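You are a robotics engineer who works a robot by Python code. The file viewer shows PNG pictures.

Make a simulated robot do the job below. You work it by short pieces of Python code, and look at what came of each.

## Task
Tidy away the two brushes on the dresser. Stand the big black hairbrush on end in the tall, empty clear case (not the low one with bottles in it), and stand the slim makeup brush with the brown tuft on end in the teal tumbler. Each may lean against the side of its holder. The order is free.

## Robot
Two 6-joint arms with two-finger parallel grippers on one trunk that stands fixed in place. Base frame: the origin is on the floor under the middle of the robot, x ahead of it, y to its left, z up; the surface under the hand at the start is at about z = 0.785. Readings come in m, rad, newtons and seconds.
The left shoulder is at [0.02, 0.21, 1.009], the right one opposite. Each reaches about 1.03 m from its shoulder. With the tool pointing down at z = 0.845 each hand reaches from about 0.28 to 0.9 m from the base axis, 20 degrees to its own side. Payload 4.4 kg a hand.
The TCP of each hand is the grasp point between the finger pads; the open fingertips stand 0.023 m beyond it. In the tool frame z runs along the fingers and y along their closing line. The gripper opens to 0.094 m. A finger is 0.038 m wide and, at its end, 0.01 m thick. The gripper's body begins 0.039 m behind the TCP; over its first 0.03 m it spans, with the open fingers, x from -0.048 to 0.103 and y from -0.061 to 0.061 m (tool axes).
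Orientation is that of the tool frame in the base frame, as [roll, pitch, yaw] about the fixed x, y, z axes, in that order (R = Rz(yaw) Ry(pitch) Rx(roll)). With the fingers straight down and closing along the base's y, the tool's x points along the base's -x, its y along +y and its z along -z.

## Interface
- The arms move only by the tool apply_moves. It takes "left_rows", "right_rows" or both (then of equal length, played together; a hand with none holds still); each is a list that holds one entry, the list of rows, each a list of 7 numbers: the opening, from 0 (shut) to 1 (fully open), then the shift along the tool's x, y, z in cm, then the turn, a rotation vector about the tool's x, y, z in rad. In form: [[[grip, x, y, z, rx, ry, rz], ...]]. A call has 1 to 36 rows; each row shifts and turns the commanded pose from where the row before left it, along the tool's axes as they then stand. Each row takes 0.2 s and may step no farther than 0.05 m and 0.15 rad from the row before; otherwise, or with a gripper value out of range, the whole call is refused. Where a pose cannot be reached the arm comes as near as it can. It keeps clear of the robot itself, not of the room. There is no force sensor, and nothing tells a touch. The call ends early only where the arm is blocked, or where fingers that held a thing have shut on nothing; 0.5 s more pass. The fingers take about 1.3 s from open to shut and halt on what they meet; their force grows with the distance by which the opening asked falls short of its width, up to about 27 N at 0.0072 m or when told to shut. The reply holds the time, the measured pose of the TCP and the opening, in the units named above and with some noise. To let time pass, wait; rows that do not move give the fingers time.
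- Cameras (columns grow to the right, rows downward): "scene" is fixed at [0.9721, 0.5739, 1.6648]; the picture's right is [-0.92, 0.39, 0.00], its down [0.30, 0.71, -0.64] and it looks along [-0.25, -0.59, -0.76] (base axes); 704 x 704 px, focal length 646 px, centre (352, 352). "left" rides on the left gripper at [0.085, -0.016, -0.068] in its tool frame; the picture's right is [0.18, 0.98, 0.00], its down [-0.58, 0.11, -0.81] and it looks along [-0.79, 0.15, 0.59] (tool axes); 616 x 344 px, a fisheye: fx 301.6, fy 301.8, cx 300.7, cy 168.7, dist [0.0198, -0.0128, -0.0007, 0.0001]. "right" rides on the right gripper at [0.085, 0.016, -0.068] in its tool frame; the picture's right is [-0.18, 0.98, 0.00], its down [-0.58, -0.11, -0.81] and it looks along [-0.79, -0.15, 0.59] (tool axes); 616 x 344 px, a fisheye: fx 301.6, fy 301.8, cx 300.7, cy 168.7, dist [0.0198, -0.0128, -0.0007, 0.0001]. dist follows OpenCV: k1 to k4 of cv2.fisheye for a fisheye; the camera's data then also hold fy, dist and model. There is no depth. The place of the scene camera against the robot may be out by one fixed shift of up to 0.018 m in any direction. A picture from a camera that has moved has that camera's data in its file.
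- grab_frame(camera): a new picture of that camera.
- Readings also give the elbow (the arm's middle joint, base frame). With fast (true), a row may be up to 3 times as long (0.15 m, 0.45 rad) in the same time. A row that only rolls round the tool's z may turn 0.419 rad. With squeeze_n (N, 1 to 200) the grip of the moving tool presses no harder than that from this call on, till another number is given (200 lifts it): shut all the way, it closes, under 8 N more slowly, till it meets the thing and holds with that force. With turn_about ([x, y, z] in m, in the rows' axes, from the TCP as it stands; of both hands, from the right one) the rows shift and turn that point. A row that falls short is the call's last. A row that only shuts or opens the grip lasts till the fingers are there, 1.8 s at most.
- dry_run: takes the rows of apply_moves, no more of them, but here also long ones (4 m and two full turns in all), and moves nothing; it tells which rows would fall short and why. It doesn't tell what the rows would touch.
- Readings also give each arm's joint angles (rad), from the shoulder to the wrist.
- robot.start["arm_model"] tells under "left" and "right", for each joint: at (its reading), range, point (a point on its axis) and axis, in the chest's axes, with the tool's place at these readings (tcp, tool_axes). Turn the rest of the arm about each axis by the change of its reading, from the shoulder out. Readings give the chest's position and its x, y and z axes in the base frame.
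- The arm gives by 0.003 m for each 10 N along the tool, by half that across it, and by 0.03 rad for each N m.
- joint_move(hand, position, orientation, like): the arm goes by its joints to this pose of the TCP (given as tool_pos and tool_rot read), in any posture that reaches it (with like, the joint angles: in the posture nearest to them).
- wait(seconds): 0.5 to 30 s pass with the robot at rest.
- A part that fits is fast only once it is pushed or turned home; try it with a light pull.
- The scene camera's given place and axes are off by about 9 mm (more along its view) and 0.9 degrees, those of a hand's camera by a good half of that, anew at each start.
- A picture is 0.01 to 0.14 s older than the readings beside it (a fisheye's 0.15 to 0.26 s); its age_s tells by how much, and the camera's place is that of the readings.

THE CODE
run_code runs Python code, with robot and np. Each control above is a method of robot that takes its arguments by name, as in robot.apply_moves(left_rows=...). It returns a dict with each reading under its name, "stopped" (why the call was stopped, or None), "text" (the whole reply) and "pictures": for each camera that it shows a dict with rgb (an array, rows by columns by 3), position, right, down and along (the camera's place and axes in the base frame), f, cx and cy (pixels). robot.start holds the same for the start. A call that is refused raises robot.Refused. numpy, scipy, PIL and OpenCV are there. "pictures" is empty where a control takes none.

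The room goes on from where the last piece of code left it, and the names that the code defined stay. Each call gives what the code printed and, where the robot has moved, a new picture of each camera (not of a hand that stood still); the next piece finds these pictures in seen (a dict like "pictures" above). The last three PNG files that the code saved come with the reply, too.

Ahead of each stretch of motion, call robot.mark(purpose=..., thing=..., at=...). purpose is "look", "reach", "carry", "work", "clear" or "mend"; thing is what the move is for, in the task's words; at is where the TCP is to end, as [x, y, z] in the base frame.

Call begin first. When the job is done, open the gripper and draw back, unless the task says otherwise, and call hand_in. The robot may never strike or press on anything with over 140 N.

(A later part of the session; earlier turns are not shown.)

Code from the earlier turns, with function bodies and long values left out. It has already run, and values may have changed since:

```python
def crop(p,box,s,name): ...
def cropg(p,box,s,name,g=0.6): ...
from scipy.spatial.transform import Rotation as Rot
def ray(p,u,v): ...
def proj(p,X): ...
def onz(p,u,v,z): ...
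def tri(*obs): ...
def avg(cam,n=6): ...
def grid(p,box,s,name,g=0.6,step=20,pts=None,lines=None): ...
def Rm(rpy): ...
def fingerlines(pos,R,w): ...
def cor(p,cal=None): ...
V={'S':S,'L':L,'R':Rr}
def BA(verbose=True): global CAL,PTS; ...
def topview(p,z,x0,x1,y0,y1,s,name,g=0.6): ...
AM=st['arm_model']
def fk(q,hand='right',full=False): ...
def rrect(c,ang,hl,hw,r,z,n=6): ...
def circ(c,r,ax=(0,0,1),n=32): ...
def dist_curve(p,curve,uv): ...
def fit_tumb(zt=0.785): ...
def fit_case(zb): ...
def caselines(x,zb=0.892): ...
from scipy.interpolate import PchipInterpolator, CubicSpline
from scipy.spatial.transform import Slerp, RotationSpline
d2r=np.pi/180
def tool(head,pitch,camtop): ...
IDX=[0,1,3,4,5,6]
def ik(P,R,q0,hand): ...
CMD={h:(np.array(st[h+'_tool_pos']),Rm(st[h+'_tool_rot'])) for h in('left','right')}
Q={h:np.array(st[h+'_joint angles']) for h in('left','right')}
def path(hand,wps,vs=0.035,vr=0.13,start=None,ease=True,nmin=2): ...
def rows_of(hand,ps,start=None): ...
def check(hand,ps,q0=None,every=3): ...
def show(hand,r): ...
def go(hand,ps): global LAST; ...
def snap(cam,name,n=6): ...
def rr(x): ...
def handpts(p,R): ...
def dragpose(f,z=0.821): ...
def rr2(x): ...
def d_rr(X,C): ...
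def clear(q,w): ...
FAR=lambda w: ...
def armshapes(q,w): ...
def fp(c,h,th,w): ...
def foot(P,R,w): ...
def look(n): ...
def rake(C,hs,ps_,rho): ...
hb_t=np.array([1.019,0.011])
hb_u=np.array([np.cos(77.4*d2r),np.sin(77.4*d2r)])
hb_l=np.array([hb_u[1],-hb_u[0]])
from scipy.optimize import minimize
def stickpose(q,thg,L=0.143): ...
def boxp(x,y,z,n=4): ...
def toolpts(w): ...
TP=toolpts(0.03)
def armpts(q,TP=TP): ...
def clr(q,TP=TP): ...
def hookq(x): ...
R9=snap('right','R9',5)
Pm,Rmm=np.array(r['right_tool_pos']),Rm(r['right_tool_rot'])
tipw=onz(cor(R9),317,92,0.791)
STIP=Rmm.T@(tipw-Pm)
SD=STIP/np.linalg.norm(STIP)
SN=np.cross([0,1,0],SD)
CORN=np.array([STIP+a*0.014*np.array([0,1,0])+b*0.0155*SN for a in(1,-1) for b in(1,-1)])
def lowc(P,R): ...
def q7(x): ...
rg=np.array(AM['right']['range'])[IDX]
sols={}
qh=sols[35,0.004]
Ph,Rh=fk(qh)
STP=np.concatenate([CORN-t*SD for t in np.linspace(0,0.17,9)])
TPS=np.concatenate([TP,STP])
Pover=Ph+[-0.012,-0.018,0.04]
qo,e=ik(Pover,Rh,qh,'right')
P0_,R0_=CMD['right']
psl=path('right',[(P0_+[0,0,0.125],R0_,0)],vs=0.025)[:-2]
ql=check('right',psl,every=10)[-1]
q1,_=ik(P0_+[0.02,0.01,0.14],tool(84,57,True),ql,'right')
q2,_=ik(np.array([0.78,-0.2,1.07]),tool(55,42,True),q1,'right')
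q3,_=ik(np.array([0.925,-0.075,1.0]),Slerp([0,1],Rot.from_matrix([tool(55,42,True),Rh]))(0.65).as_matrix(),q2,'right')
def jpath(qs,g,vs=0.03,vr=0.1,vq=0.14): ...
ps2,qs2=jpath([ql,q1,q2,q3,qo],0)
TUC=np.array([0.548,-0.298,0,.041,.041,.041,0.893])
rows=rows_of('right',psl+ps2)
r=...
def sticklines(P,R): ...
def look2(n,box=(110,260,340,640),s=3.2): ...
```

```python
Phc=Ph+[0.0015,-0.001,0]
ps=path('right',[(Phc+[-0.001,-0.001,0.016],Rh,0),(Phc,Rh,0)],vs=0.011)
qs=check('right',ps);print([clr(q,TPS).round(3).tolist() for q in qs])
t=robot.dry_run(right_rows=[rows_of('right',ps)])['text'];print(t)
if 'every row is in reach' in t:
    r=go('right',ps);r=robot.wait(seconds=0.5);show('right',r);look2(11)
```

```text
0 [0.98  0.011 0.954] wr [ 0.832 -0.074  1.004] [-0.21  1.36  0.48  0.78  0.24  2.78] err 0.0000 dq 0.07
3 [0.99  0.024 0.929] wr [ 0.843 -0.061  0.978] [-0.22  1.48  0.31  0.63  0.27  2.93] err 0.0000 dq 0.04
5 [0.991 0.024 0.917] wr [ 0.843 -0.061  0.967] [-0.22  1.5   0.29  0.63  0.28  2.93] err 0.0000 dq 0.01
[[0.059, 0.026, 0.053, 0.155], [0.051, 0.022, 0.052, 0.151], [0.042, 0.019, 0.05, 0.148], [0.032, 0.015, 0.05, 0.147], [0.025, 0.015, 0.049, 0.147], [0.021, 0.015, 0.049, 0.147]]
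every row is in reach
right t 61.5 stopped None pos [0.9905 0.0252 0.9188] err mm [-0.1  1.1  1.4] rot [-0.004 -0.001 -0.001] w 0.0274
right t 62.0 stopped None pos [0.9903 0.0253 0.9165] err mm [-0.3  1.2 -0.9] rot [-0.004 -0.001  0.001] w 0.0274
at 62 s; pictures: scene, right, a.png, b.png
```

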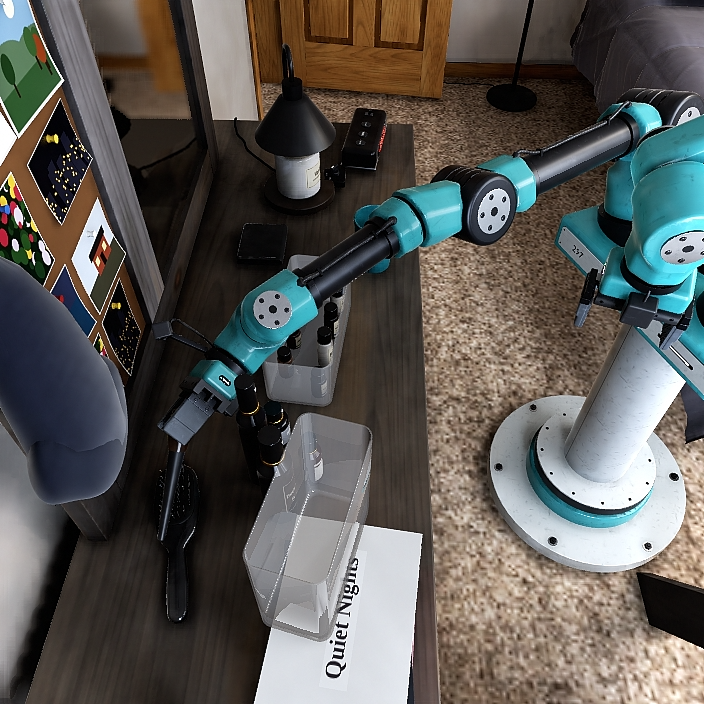

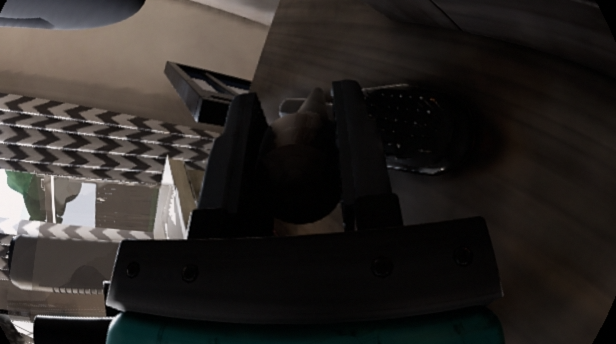

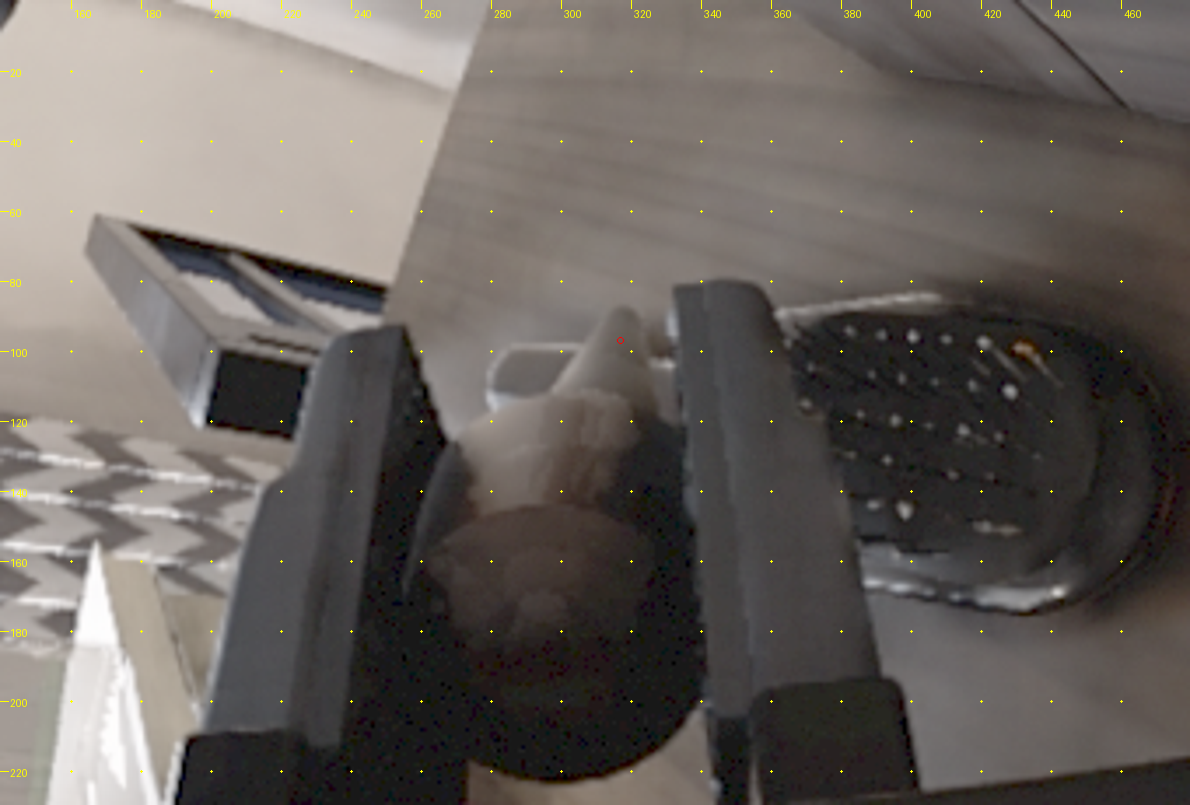

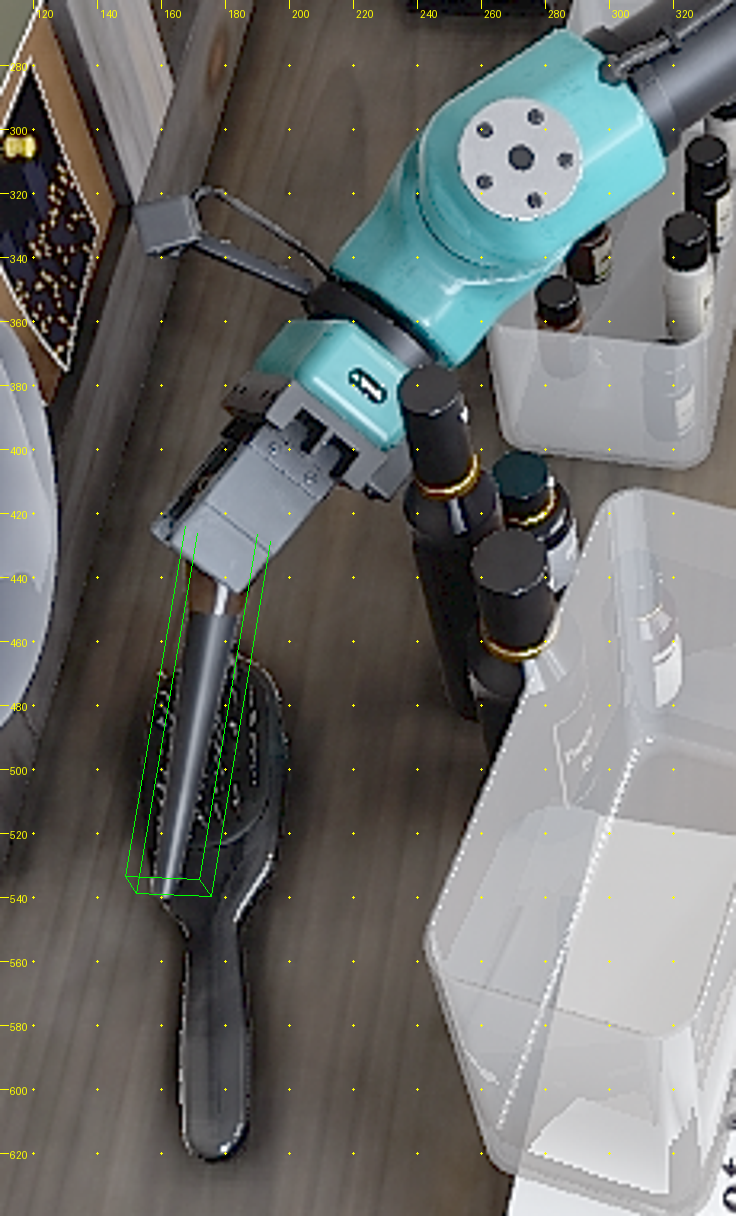

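```python
BS=np.array([SN,[0,1,0],SD]).T   # stick frame in tool axes
def rakepose(K,hs,pit,rho):
    R=tool(hs,pit,True)@Rot.from_rotvec([0,0,rho*d2r]).as_matrix()@BS.T
    X=CORN@R.T;lo=X[np.argsort(X[:,2])[:2]];wgt=0.5+0.5*min(1,abs(rho)/30)
    ref=wgt*lo[0]+(1-wgt)*lo[1];ref[2]=lo[0,2]
    return (np.array(K)-ref,R,0.0)
sd=Rh@SD;hs0=np.degrees(np.arctan2(sd[1],sd[0]));pit0=np.degrees(np.arcsin(-sd[2]));rho0=Rot.from_matrix(tool(hs0,pit0,True).T@Rh@BS).as_rotvec()[2]/d2r
K0=lowc(*CMD['right']);print(hs0,pit0,rho0,K0)
dv=-np.array([np.cos(61*d2r),np.sin(61*d2r),0])
def rk(s):
    K=K0+s*dv;K[2]=0.8105
    return rakepose(K,np.interp(s,[0,0.1],[hs0,60]),np.interp(s,[0,0.05,0.12,0.2],[pit0,43,52,58]),np.interp(s,[0,0.05,0.12],[rho0,18,0]))
q=Q['right']
for s_ in np.arange(0,0.33,0.025):
    p=rk(s_);q,e=ik(p[0],p[1],q,'right');print(round(s_,3),p[0].round(3),q[IDX].round(2),round(e,4),clr(q,TPS).round(3))
ps=[rk(s_) for s_ in (0.003,0.009,0.017,0.026,0.035,0.043,0.048,0.05)]
t=robot.dry_run(right_rows=[rows_of('right',ps)])['text'];print(t)
```

```text
56.46940688703256 34.99999999950772 58.45648230083173 [1.0503 0.1248 0.811 ]
0.0 [0.991 0.024 0.917] [-0.22  1.5   0.29  0.64  0.28  2.93] 0.0 [0.02  0.015 0.049 0.147]
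0.025 [0.978 0.012 0.925] [-0.16  1.45  0.33  0.97  0.45  2.26] 0.0 [0.027 0.023 0.057 0.157]
0.05 [ 0.969 -0.005  0.931] [-0.12  1.45  0.27  0.97  0.69  1.93] 0.0043 [0.037 0.045 0.072 0.161]
0.075 [ 0.962 -0.023  0.936] [-0.1   1.43  0.27  0.91  0.79  1.87] 0.0055 [0.046 0.054 0.074 0.168]
0.1 [ 0.956 -0.04   0.94 ] [-0.08  1.41  0.27  0.85  0.88  1.81] 0.0085 [0.055 0.062 0.073 0.173]
0.125 [ 0.948 -0.057  0.944] [-0.07  1.4   0.27  0.8   0.96  1.77] 0.008 [0.054 0.065 0.072 0.181]
0.15 [ 0.938 -0.075  0.947] [-0.06  1.38  0.27  0.76  1.    1.79] 0.0 [0.06  0.07  0.066 0.193]
0.175 [ 0.928 -0.093  0.949] [-0.05  1.3   0.42  0.75  0.96  1.74] 0.0 [0.064 0.075 0.067 0.205]
0.2 [ 0.918 -0.111  0.952] [-0.03  1.24  0.51  0.74  0.95  1.72] 0.0 [0.063 0.078 0.069 0.219]
0.225 [ 0.906 -0.133  0.952] [-0.    1.19  0.62  0.77  0.93  1.66] 0.0 [0.063 0.08  0.07  0.235]
0.25 [ 0.894 -0.154  0.952] [0.02 1.14 0.7  0.79 0.93 1.6 ] 0.0 [0.064 0.087 0.072 0.253]
0.275 [ 0.882 -0.176  0.952] [0.05 1.1  0.76 0.81 0.93 1.56] 0.0 [0.065 0.098 0.073 0.271]
0.3 [ 0.87  -0.198  0.952] [0.08 1.06 0.82 0.83 0.93 1.51] 0.0 [0.066 0.114 0.075 0.291]
0.325 [ 0.858 -0.22   0.952] [0.11 1.03 0.87 0.84 0.94 1.48] 0.0 [0.067 0.132 0.077 0.311]
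every row is in reach
at 62 s; pictures: scene
```

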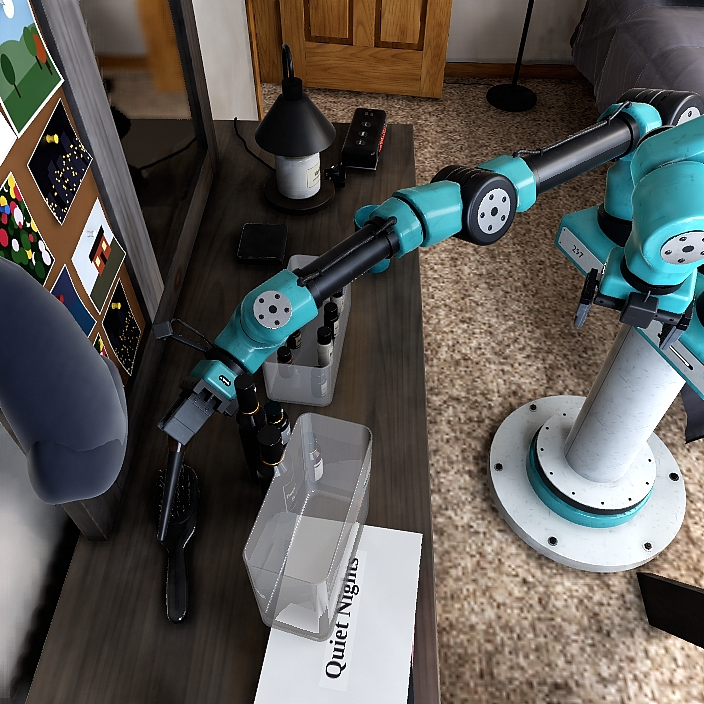

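```python
def rk(s):
    K=K0+s*dv;K[2]=0.8105
    return rakepose(K,np.interp(s,[0,0.2],[hs0,60]),np.interp(s,[0,0.05,0.12,0.2],[pit0,42,48,52]),np.interp(s,[0,0.05,0.12,0.2],[rho0,50,30,0]))
q=Q['right'];ok=True
for s_ in np.arange(0,0.33,0.025):
    p=rk(s_);q,e=ik(p[0],p[1],q,'right');c=clr(q,TPS);print(round(s_,3),q[IDX].round(2),round(e,4),c.round(3));ok&=e<1e-4 and c.min()>0.013
ps=[rk(s_) for s_ in (0.003,0.009,0.017,0.026,0.035,0.043,0.048,0.05)]
if ok:
    robot.mark(purpose='work',thing='hairbrush',at=rk(0.3)[0].tolist())
    r=go('right',ps);look2(12);topview(cor(V['SS12']),0.797,0.84,1.16,-0.15,0.27,2500,'c.png',0.4)
```

```text
0.0 [-0.22  1.5   0.29  0.64  0.28  2.93] 0.0 [0.02  0.015 0.049 0.147]
0.025 [-0.2   1.42  0.42  0.74  0.29  2.72] 0.0 [0.033 0.023 0.049 0.157]
0.05 [-0.18  1.36  0.51  0.77  0.32  2.59] 0.0 [0.045 0.034 0.05  0.165]
0.075 [-0.15  1.3   0.58  0.9   0.38  2.32] 0.0 [0.041 0.053 0.053 0.167]
0.1 [-0.12  1.26  0.63  0.96  0.46  2.12] 0.0 [0.042 0.06  0.058 0.171]
0.125 [-0.09  1.23  0.67  0.98  0.55  1.96] 0.0 [0.041 0.06  0.063 0.18 ]
0.15 [-0.05  1.22  0.67  0.98  0.67  1.79] 0.0 [0.048 0.066 0.069 0.195]
0.175 [-0.02  1.21  0.64  0.95  0.8   1.66] 0.0 [0.055 0.074 0.072 0.206]
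0.2 [0.01 1.22 0.59 0.91 0.94 1.56] 0.0 [0.057 0.079 0.07  0.221]
0.225 [0.04 1.17 0.67 0.93 0.94 1.5 ] 0.0 [0.058 0.08  0.072 0.237]
0.25 [0.07 1.13 0.74 0.95 0.94 1.46] 0.0 [0.059 0.087 0.073 0.254]
0.275 [0.1  1.1  0.8  0.97 0.95 1.41] 0.0 [0.059 0.099 0.074 0.273]
0.3 [0.12 1.06 0.85 0.98 0.96 1.38] 0.0 [0.06  0.115 0.073 0.292]
0.325 [0.15 1.03 0.9  0.99 0.98 1.34] 0.0 [0.061 0.133 0.071 0.313]
right t 63.8 stopped None pos [ 0.9737 -0.0063  0.9315] err mm [0.7 0.6 0.7] rot [-0.001 -0.001  0.003] w 0.0274
at 64 s; pictures: scene, right, a.png, b.png, c.png
```

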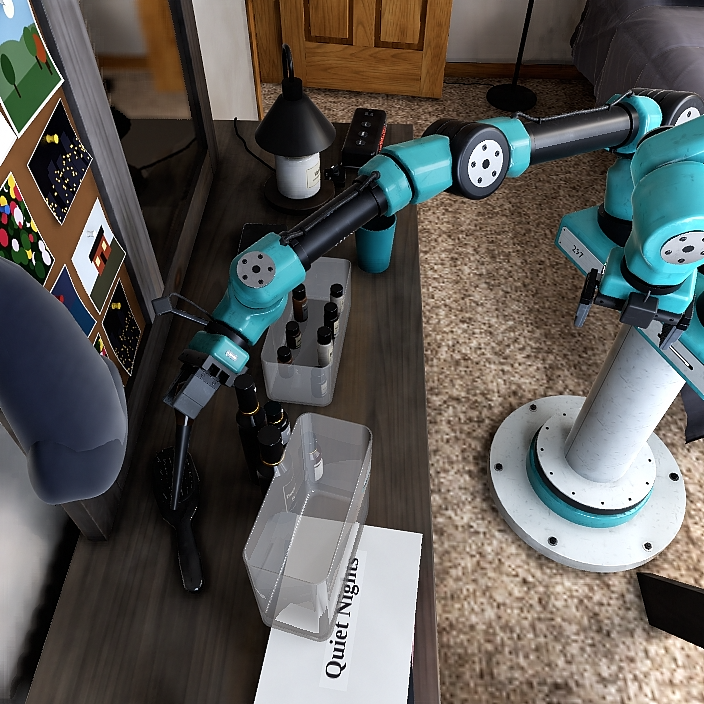

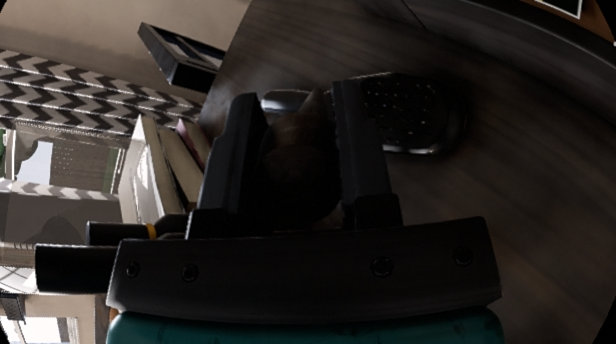

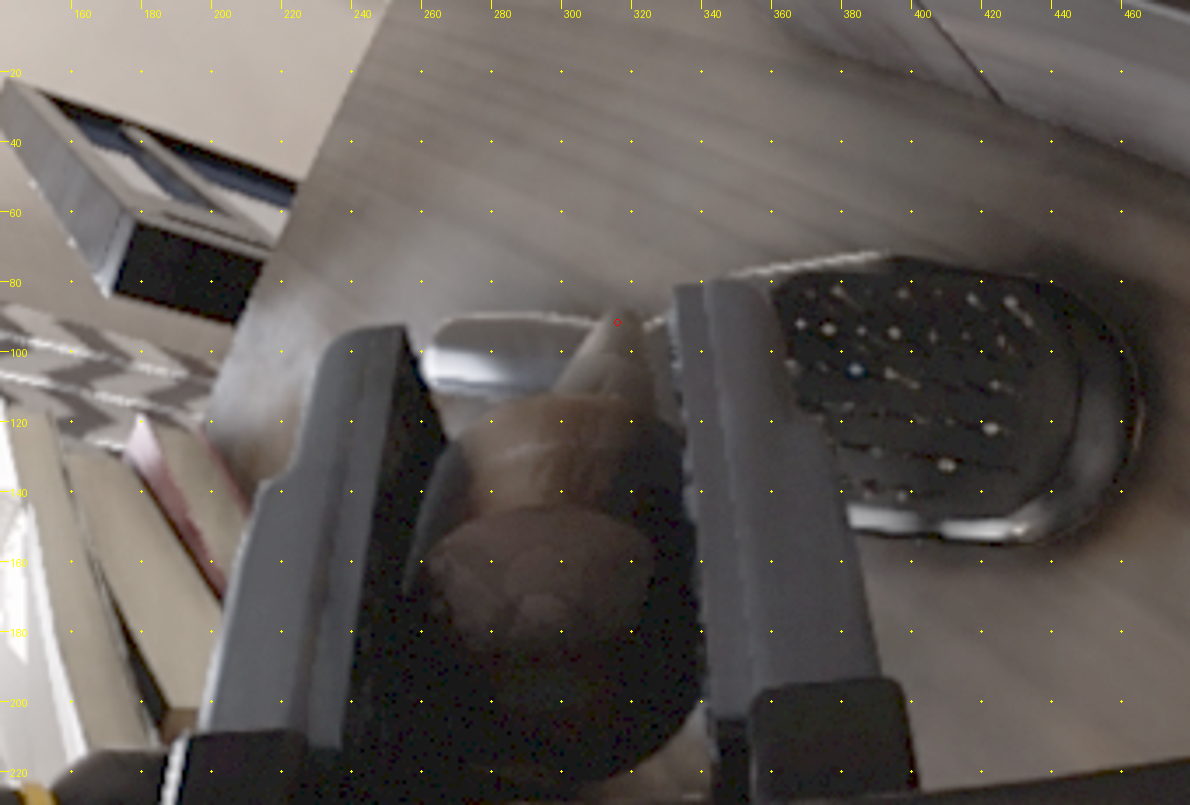

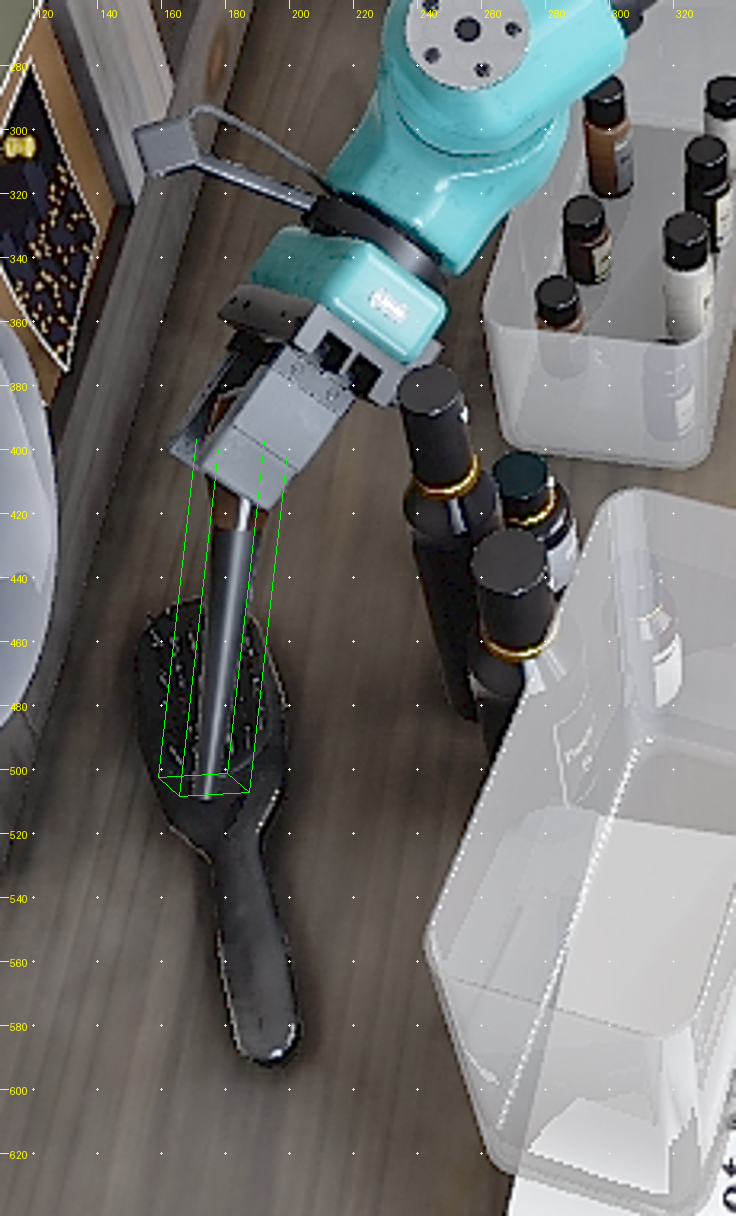

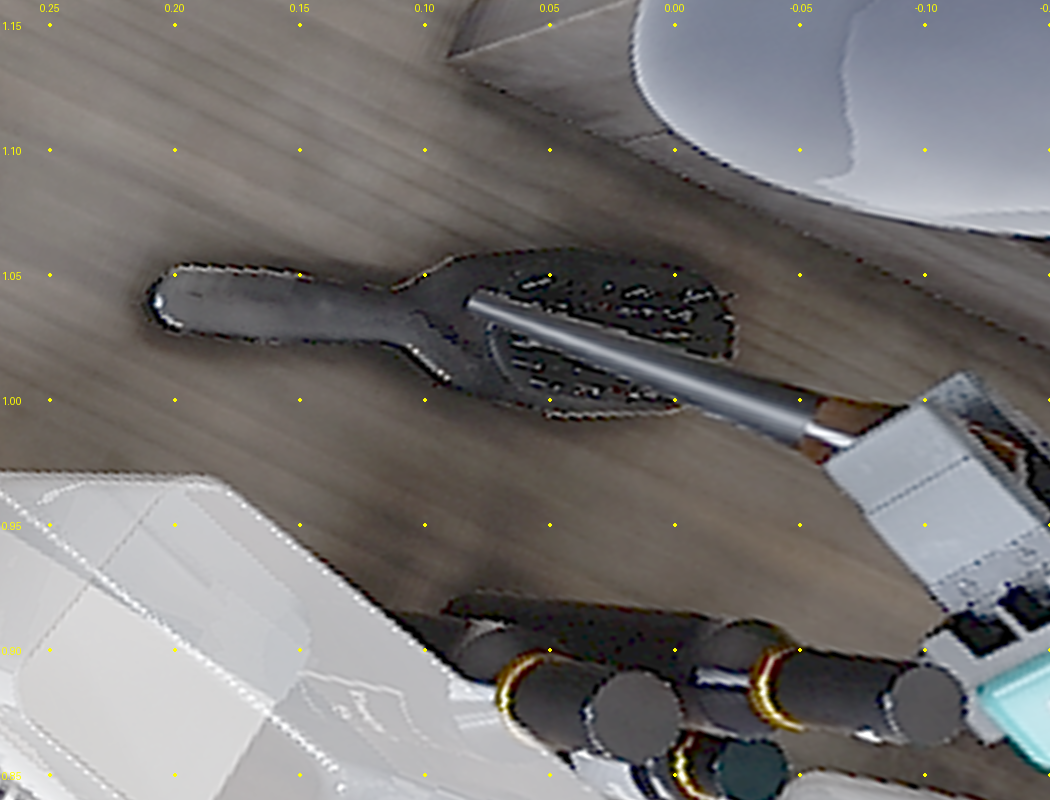

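```python
def kp(x,y,hs,pit,rho): return rakepose([x,y,0.8105],hs,pit,rho)
def kpath(W,step=0.009):
    W=np.array(W,float);T=np.r_[0,np.cumsum(np.linalg.norm(np.diff(W[:,:2],axis=0),axis=1))];n=2
    while True:
        w=np.minimum(1,np.minimum(np.arange(1,n+1)*0.5,np.arange(n,0,-1)*0.4))
        if w.sum()*step>=T[-1]:break
        n+=1
    F=PchipInterpolator(T,W);return [kp(*F(t)) for t in np.cumsum(w)/w.sum()*T[-1]]
def okpath(ps,TPx=None,m=0.012):
    q=Q['right'];ok=True
    for p in ps:
        q,e=ik(p[0],p[1],q,'right');c=clr(q,TPS if TPx is None else TPx);print(p[0].round(3),q[IDX].round(2),round(e,4),c.round(3));ok&=bool(e<1e-4 and c.min()>m)
    return ok
Kc=lowc(*CMD['right']);print(Kc)
ps=kpath([(Kc[0],Kc[1],57.35,42,50),(1.039,0.086,57,41,50),(1.051,0.082,57,40,50)],0.008)+kpath([(1.051,0.082,57,40,50),(1.025,0.036,57,42,32)])
if okpath(ps):
    r=go('right',ps);look2(13);topview(cor(V['SS13']),0.797,0.84,1.16,-0.15,0.27,2500,'c.png',0.4)
```

```text
[1.026  0.0811 0.8105]
[ 0.976 -0.005  0.93 ] [-0.18  1.37  0.48  0.75  0.32  2.61] 0.0 [0.044 0.033 0.048 0.167]
[ 0.982 -0.003  0.929] [-0.19  1.41  0.42  0.71  0.34  2.66] 0.0 [0.041 0.034 0.044 0.168]
[ 0.988 -0.004  0.928] [-0.19  1.45  0.33  0.66  0.37  2.72] 0.0 [0.039 0.038 0.038 0.172]
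[ 0.993 -0.007  0.928] [-0.18  1.48  0.27  0.63  0.4   2.75] 0.0011 [0.037 0.042 0.034 0.176]
[ 0.995 -0.009  0.927] [-0.18  1.48  0.27  0.65  0.4   2.74] 0.0032 [0.036 0.044 0.032 0.178]
[ 0.993 -0.012  0.927] [-0.17  1.47  0.27  0.68  0.41  2.69] 0.0015 [0.036 0.046 0.032 0.181]
[ 0.989 -0.018  0.928] [-0.16  1.45  0.31  0.76  0.42  2.56] 0.0 [0.036 0.051 0.032 0.185]
[ 0.984 -0.024  0.929] [-0.14  1.42  0.36  0.85  0.43  2.43] 0.0 [0.037 0.056 0.034 0.185]
[ 0.98  -0.029  0.929] [-0.13  1.4   0.4   0.92  0.45  2.31] 0.0 [0.039 0.062 0.037 0.186]
[ 0.976 -0.035  0.93 ] [-0.11  1.37  0.43  0.97  0.47  2.2 ] 0.0 [0.04  0.067 0.039 0.187]
[ 0.971 -0.041  0.93 ] [-0.1   1.36  0.46  1.02  0.5   2.11] 0.0 [0.041 0.07  0.041 0.187]
[ 0.968 -0.046  0.931] [-0.09  1.34  0.49  1.05  0.52  2.04] 0.0 [0.04  0.073 0.043 0.188]
[ 0.966 -0.048  0.931] [-0.09  1.34  0.5   1.06  0.53  2.01] 0.0 [0.04  0.074 0.045 0.188]
at 64 s; pictures: none, as the robot has not moved
```

```python
ps=kpath([(Kc[0],Kc[1],57.35,42,50),(1.039,0.086,56,40,50),(1.051,0.083,54,38.5,50)],0.008)+kpath([(1.051,0.083,54,38.5,50),(1.025,0.036,56,42,32)])
if okpath(ps):
    r=go('right',ps);look2(13);topview(cor(V['SS13']),0.797,0.84,1.16,-0.15,0.27,2500,'c.png',0.4)
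```

```text
[ 0.975 -0.006  0.93 ] [-0.18  1.37  0.49  0.77  0.32  2.59] 0.0 [0.043 0.033 0.049 0.167]
[ 0.98  -0.004  0.928] [-0.18  1.39  0.45  0.78  0.32  2.6 ] 0.0 [0.039 0.033 0.047 0.168]
[ 0.984 -0.005  0.926] [-0.18  1.41  0.41  0.78  0.31  2.61] 0.0 [0.034 0.035 0.044 0.17 ]
[ 0.987 -0.006  0.925] [-0.18  1.42  0.39  0.78  0.3   2.62] 0.0 [0.031 0.038 0.042 0.172]
[ 0.989 -0.008  0.924] [-0.18  1.43  0.38  0.77  0.29  2.63] 0.0 [0.03  0.039 0.041 0.173]
[ 0.987 -0.01   0.925] [-0.17  1.42  0.4   0.82  0.31  2.56] 0.0 [0.031 0.041 0.041 0.176]
[ 0.983 -0.016  0.926] [-0.16  1.4   0.43  0.9   0.33  2.43] 0.0 [0.033 0.046 0.041 0.181]
[ 0.98  -0.022  0.927] [-0.14  1.38  0.45  0.96  0.36  2.32] 0.0 [0.034 0.052 0.042 0.185]
[ 0.976 -0.028  0.928] [-0.13  1.37  0.47  1.01  0.39  2.22] 0.0 [0.036 0.058 0.043 0.186]
[ 0.973 -0.034  0.929] [-0.11  1.35  0.49  1.05  0.43  2.14] 0.0 [0.038 0.063 0.044 0.187]
[ 0.969 -0.04   0.93 ] [-0.1   1.34  0.51  1.07  0.46  2.06] 0.0 [0.039 0.067 0.046 0.187]
[ 0.966 -0.045  0.93 ] [-0.09  1.33  0.52  1.08  0.49  2.01] 0.0 [0.038 0.07  0.047 0.188]
[ 0.964 -0.047  0.931] [-0.09  1.32  0.53  1.09  0.5   1.98] 0.0 [0.038 0.072 0.047 0.188]
right t 66.7 stopped None pos [ 0.9644 -0.0474  0.9295] err mm [-0.1 -0.2 -1.2] rot [-0.001 -0.001 -0.003] w 0.0274
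at 67 s; pictures: scene, right, a.png, b.png, c.png
```

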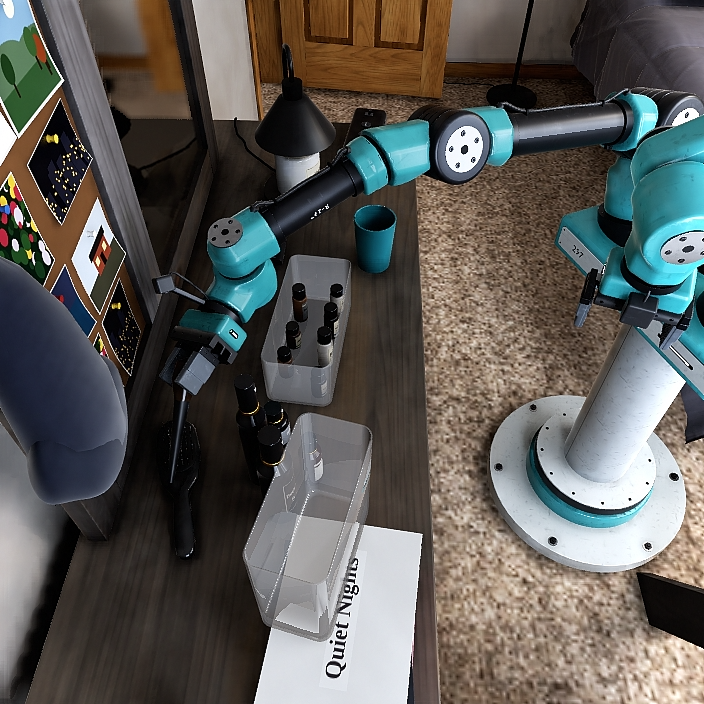

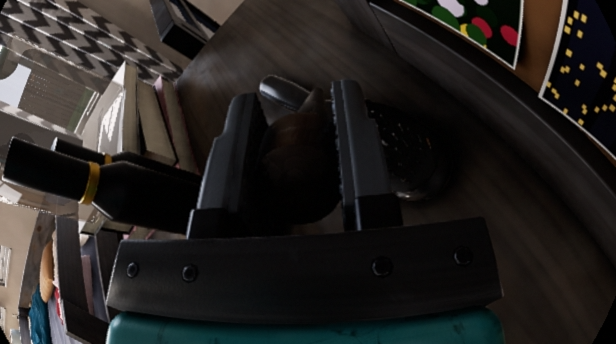

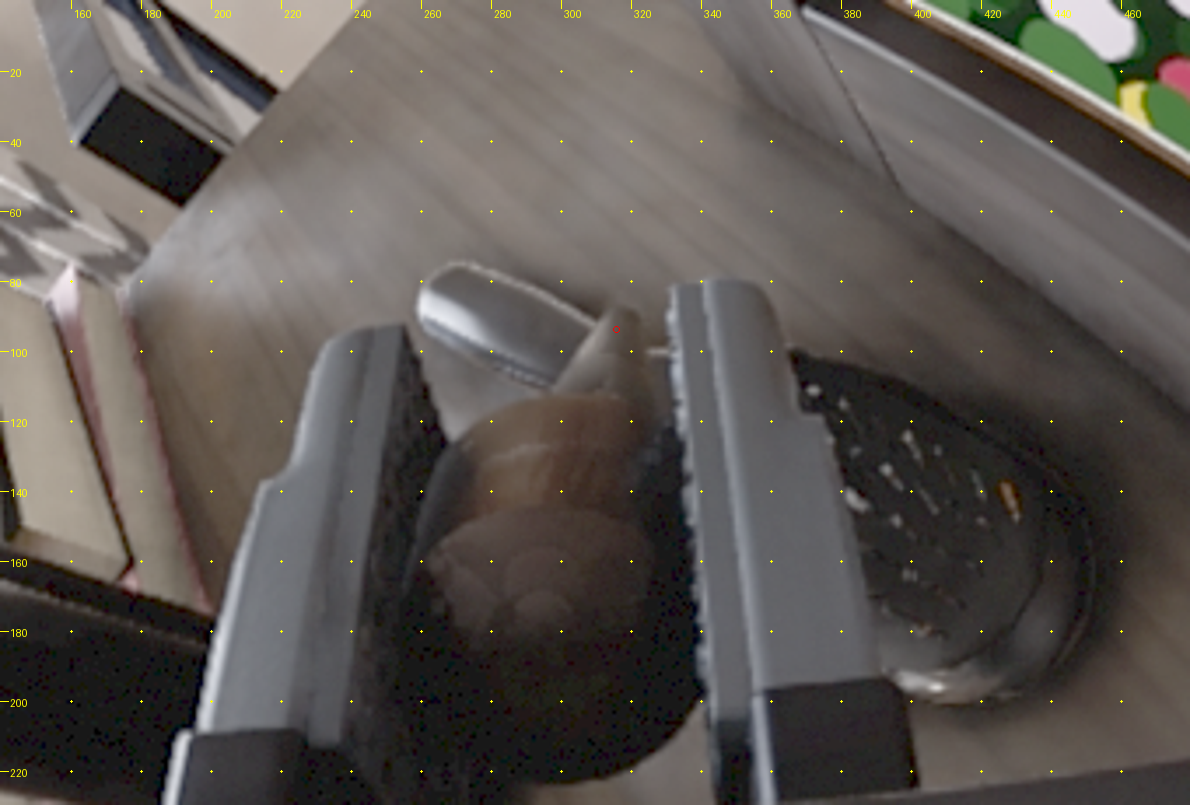

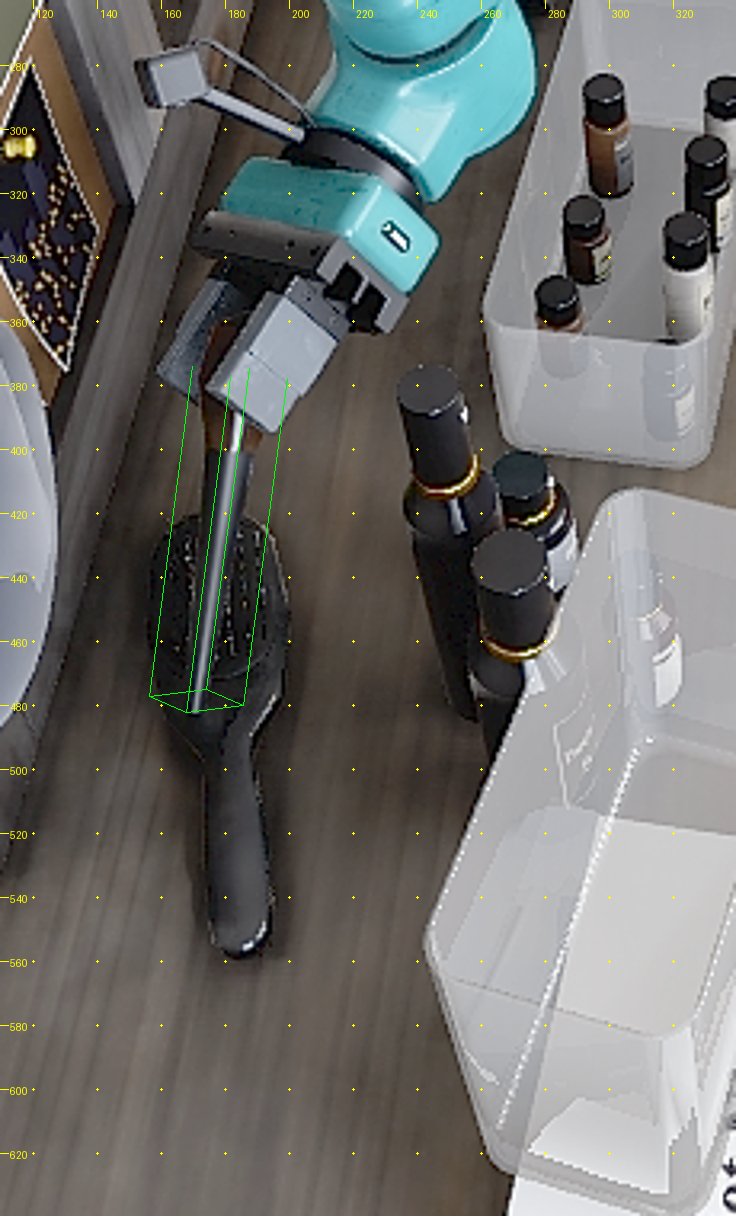

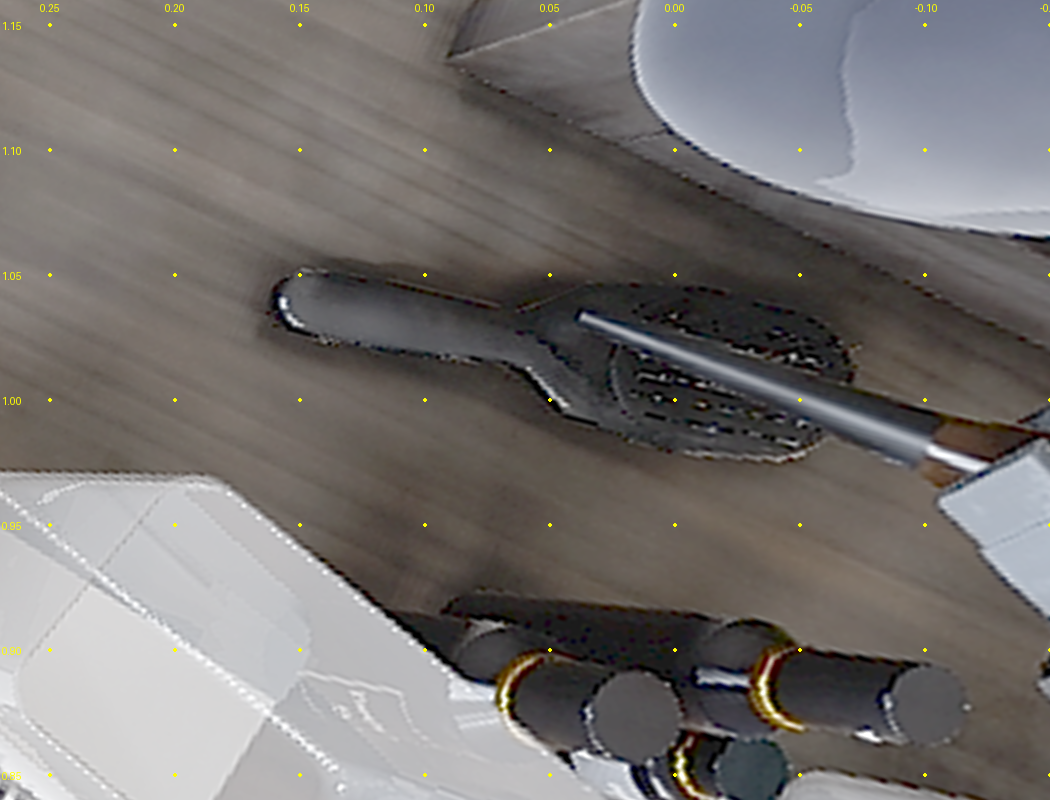

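```python
ps=kpath([(1.025,0.036,56,42,32),(1.024,0.024,56,40,16),(1.020,0.010,56,39,4),(1.008,-0.018,56,41,0),(0.996,-0.038,56,43,0)],0.007)
if okpath(ps):
    r=go('right',ps);look2(14,(110,220,340,600));topview(cor(V['SS14']),0.797,0.82,1.14,-0.22,0.2,2500,'c.png',0.4)
```

```text
[ 0.963 -0.052  0.929] [-0.07  1.34  0.5   1.13  0.57  1.87] 0.0 [0.039 0.077 0.05  0.191]
[ 0.961 -0.063  0.926] [-0.04  1.37  0.43  1.16  0.69  1.72] 0.0 [0.036 0.081 0.053 0.198]
[ 0.959 -0.072  0.924] [-0.02  1.41  0.35  1.14  0.79  1.65] 0.0 [0.038 0.088 0.053 0.205]
[ 0.957 -0.08   0.922] [0.   1.44 0.27 1.13 0.88 1.6 ] 0.0005 [0.044 0.09  0.051 0.21 ]
[ 0.955 -0.087  0.922] [0.01 1.44 0.27 1.13 0.9  1.57] 0.0012 [0.048 0.092 0.05  0.212]
[ 0.954 -0.093  0.922] [0.02 1.43 0.27 1.12 0.92 1.55] 0.0011 [0.052 0.095 0.049 0.215]
[ 0.952 -0.098  0.923] [0.02 1.43 0.27 1.1  0.94 1.55] 0.0005 [0.055 0.098 0.048 0.218]
[ 0.949 -0.103  0.924] [0.03 1.42 0.28 1.09 0.95 1.54] 0.0 [0.057 0.101 0.047 0.221]
[ 0.947 -0.109  0.925] [0.03 1.4  0.32 1.09 0.94 1.53] 0.0 [0.058 0.104 0.047 0.224]
[ 0.944 -0.114  0.926] [0.03 1.37 0.36 1.09 0.94 1.51] 0.0 [0.059 0.104 0.047 0.227]
[ 0.941 -0.119  0.927] [0.04 1.35 0.39 1.09 0.94 1.5 ] 0.0 [0.059 0.105 0.048 0.229]
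[ 0.939 -0.122  0.928] [0.04 1.34 0.42 1.08 0.93 1.49] 0.0 [0.06  0.106 0.048 0.232]
[ 0.938 -0.124  0.929] [0.04 1.33 0.43 1.08 0.93 1.49] 0.0 [0.06  0.106 0.049 0.233]
at 67 s; pictures: none, as the robot has not moved
```

```python
ps=kpath([(1.025,0.036,56,42,32),(1.024,0.024,54,40,16),(1.020,0.010,53,39,4),(1.008,-0.018,54,41,0),(0.996,-0.038,55,43,0)],0.007)
if okpath(ps):
    r=go('right',ps);look2(14,(110,220,340,600));topview(cor(V['SS14']),0.797,0.82,1.14,-0.22,0.2,2500,'c.png',0.4)
```

```text
[ 0.962 -0.051  0.929] [-0.07  1.33  0.52  1.15  0.55  1.85] 0.0 [0.037 0.075 0.052 0.191]
[ 0.958 -0.061  0.926] [-0.04  1.34  0.5   1.21  0.64  1.67] 0.0 [0.034 0.078 0.058 0.198]
[ 0.955 -0.069  0.924] [-0.02  1.36  0.46  1.22  0.72  1.56] 0.0 [0.032 0.082 0.057 0.205]
[ 0.953 -0.076  0.922] [-0.    1.37  0.43  1.21  0.79  1.49] 0.0 [0.033 0.086 0.057 0.211]
[ 0.951 -0.083  0.922] [0.01 1.37 0.42 1.2  0.81 1.46] 0.0 [0.036 0.088 0.056 0.214]
[ 0.949 -0.089  0.922] [0.01 1.37 0.42 1.19 0.84 1.46] 0.0 [0.04  0.091 0.056 0.216]
[ 0.948 -0.095  0.923] [0.02 1.36 0.42 1.17 0.86 1.46] 0.0 [0.045 0.095 0.054 0.219]
[ 0.946 -0.101  0.924] [0.02 1.36 0.42 1.15 0.87 1.46] 0.0 [0.049 0.098 0.053 0.222]
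[ 0.944 -0.107  0.925] [0.03 1.35 0.43 1.14 0.88 1.46] 0.0 [0.053 0.101 0.052 0.225]
[ 0.942 -0.112  0.926] [0.03 1.34 0.44 1.13 0.89 1.46] 0.0 [0.055 0.105 0.051 0.227]
[ 0.939 -0.117  0.927] [0.04 1.32 0.46 1.12 0.89 1.46] 0.0 [0.056 0.106 0.051 0.23 ]
[ 0.937 -0.121  0.928] [0.04 1.31 0.47 1.11 0.9  1.47] 0.0 [0.057 0.106 0.051 0.232]
[ 0.936 -0.123  0.929] [0.04 1.31 0.48 1.1  0.9  1.47] 0.0 [0.057 0.106 0.051 0.233]
right t 69.7 stopped None pos [ 0.9344 -0.1218  0.9281] err mm [-1.9  1.5 -0.7] rot [ 0.002  0.002 -0.005] w 0.0274
at 70 s; pictures: scene, right, a.png, b.png, c.png
```

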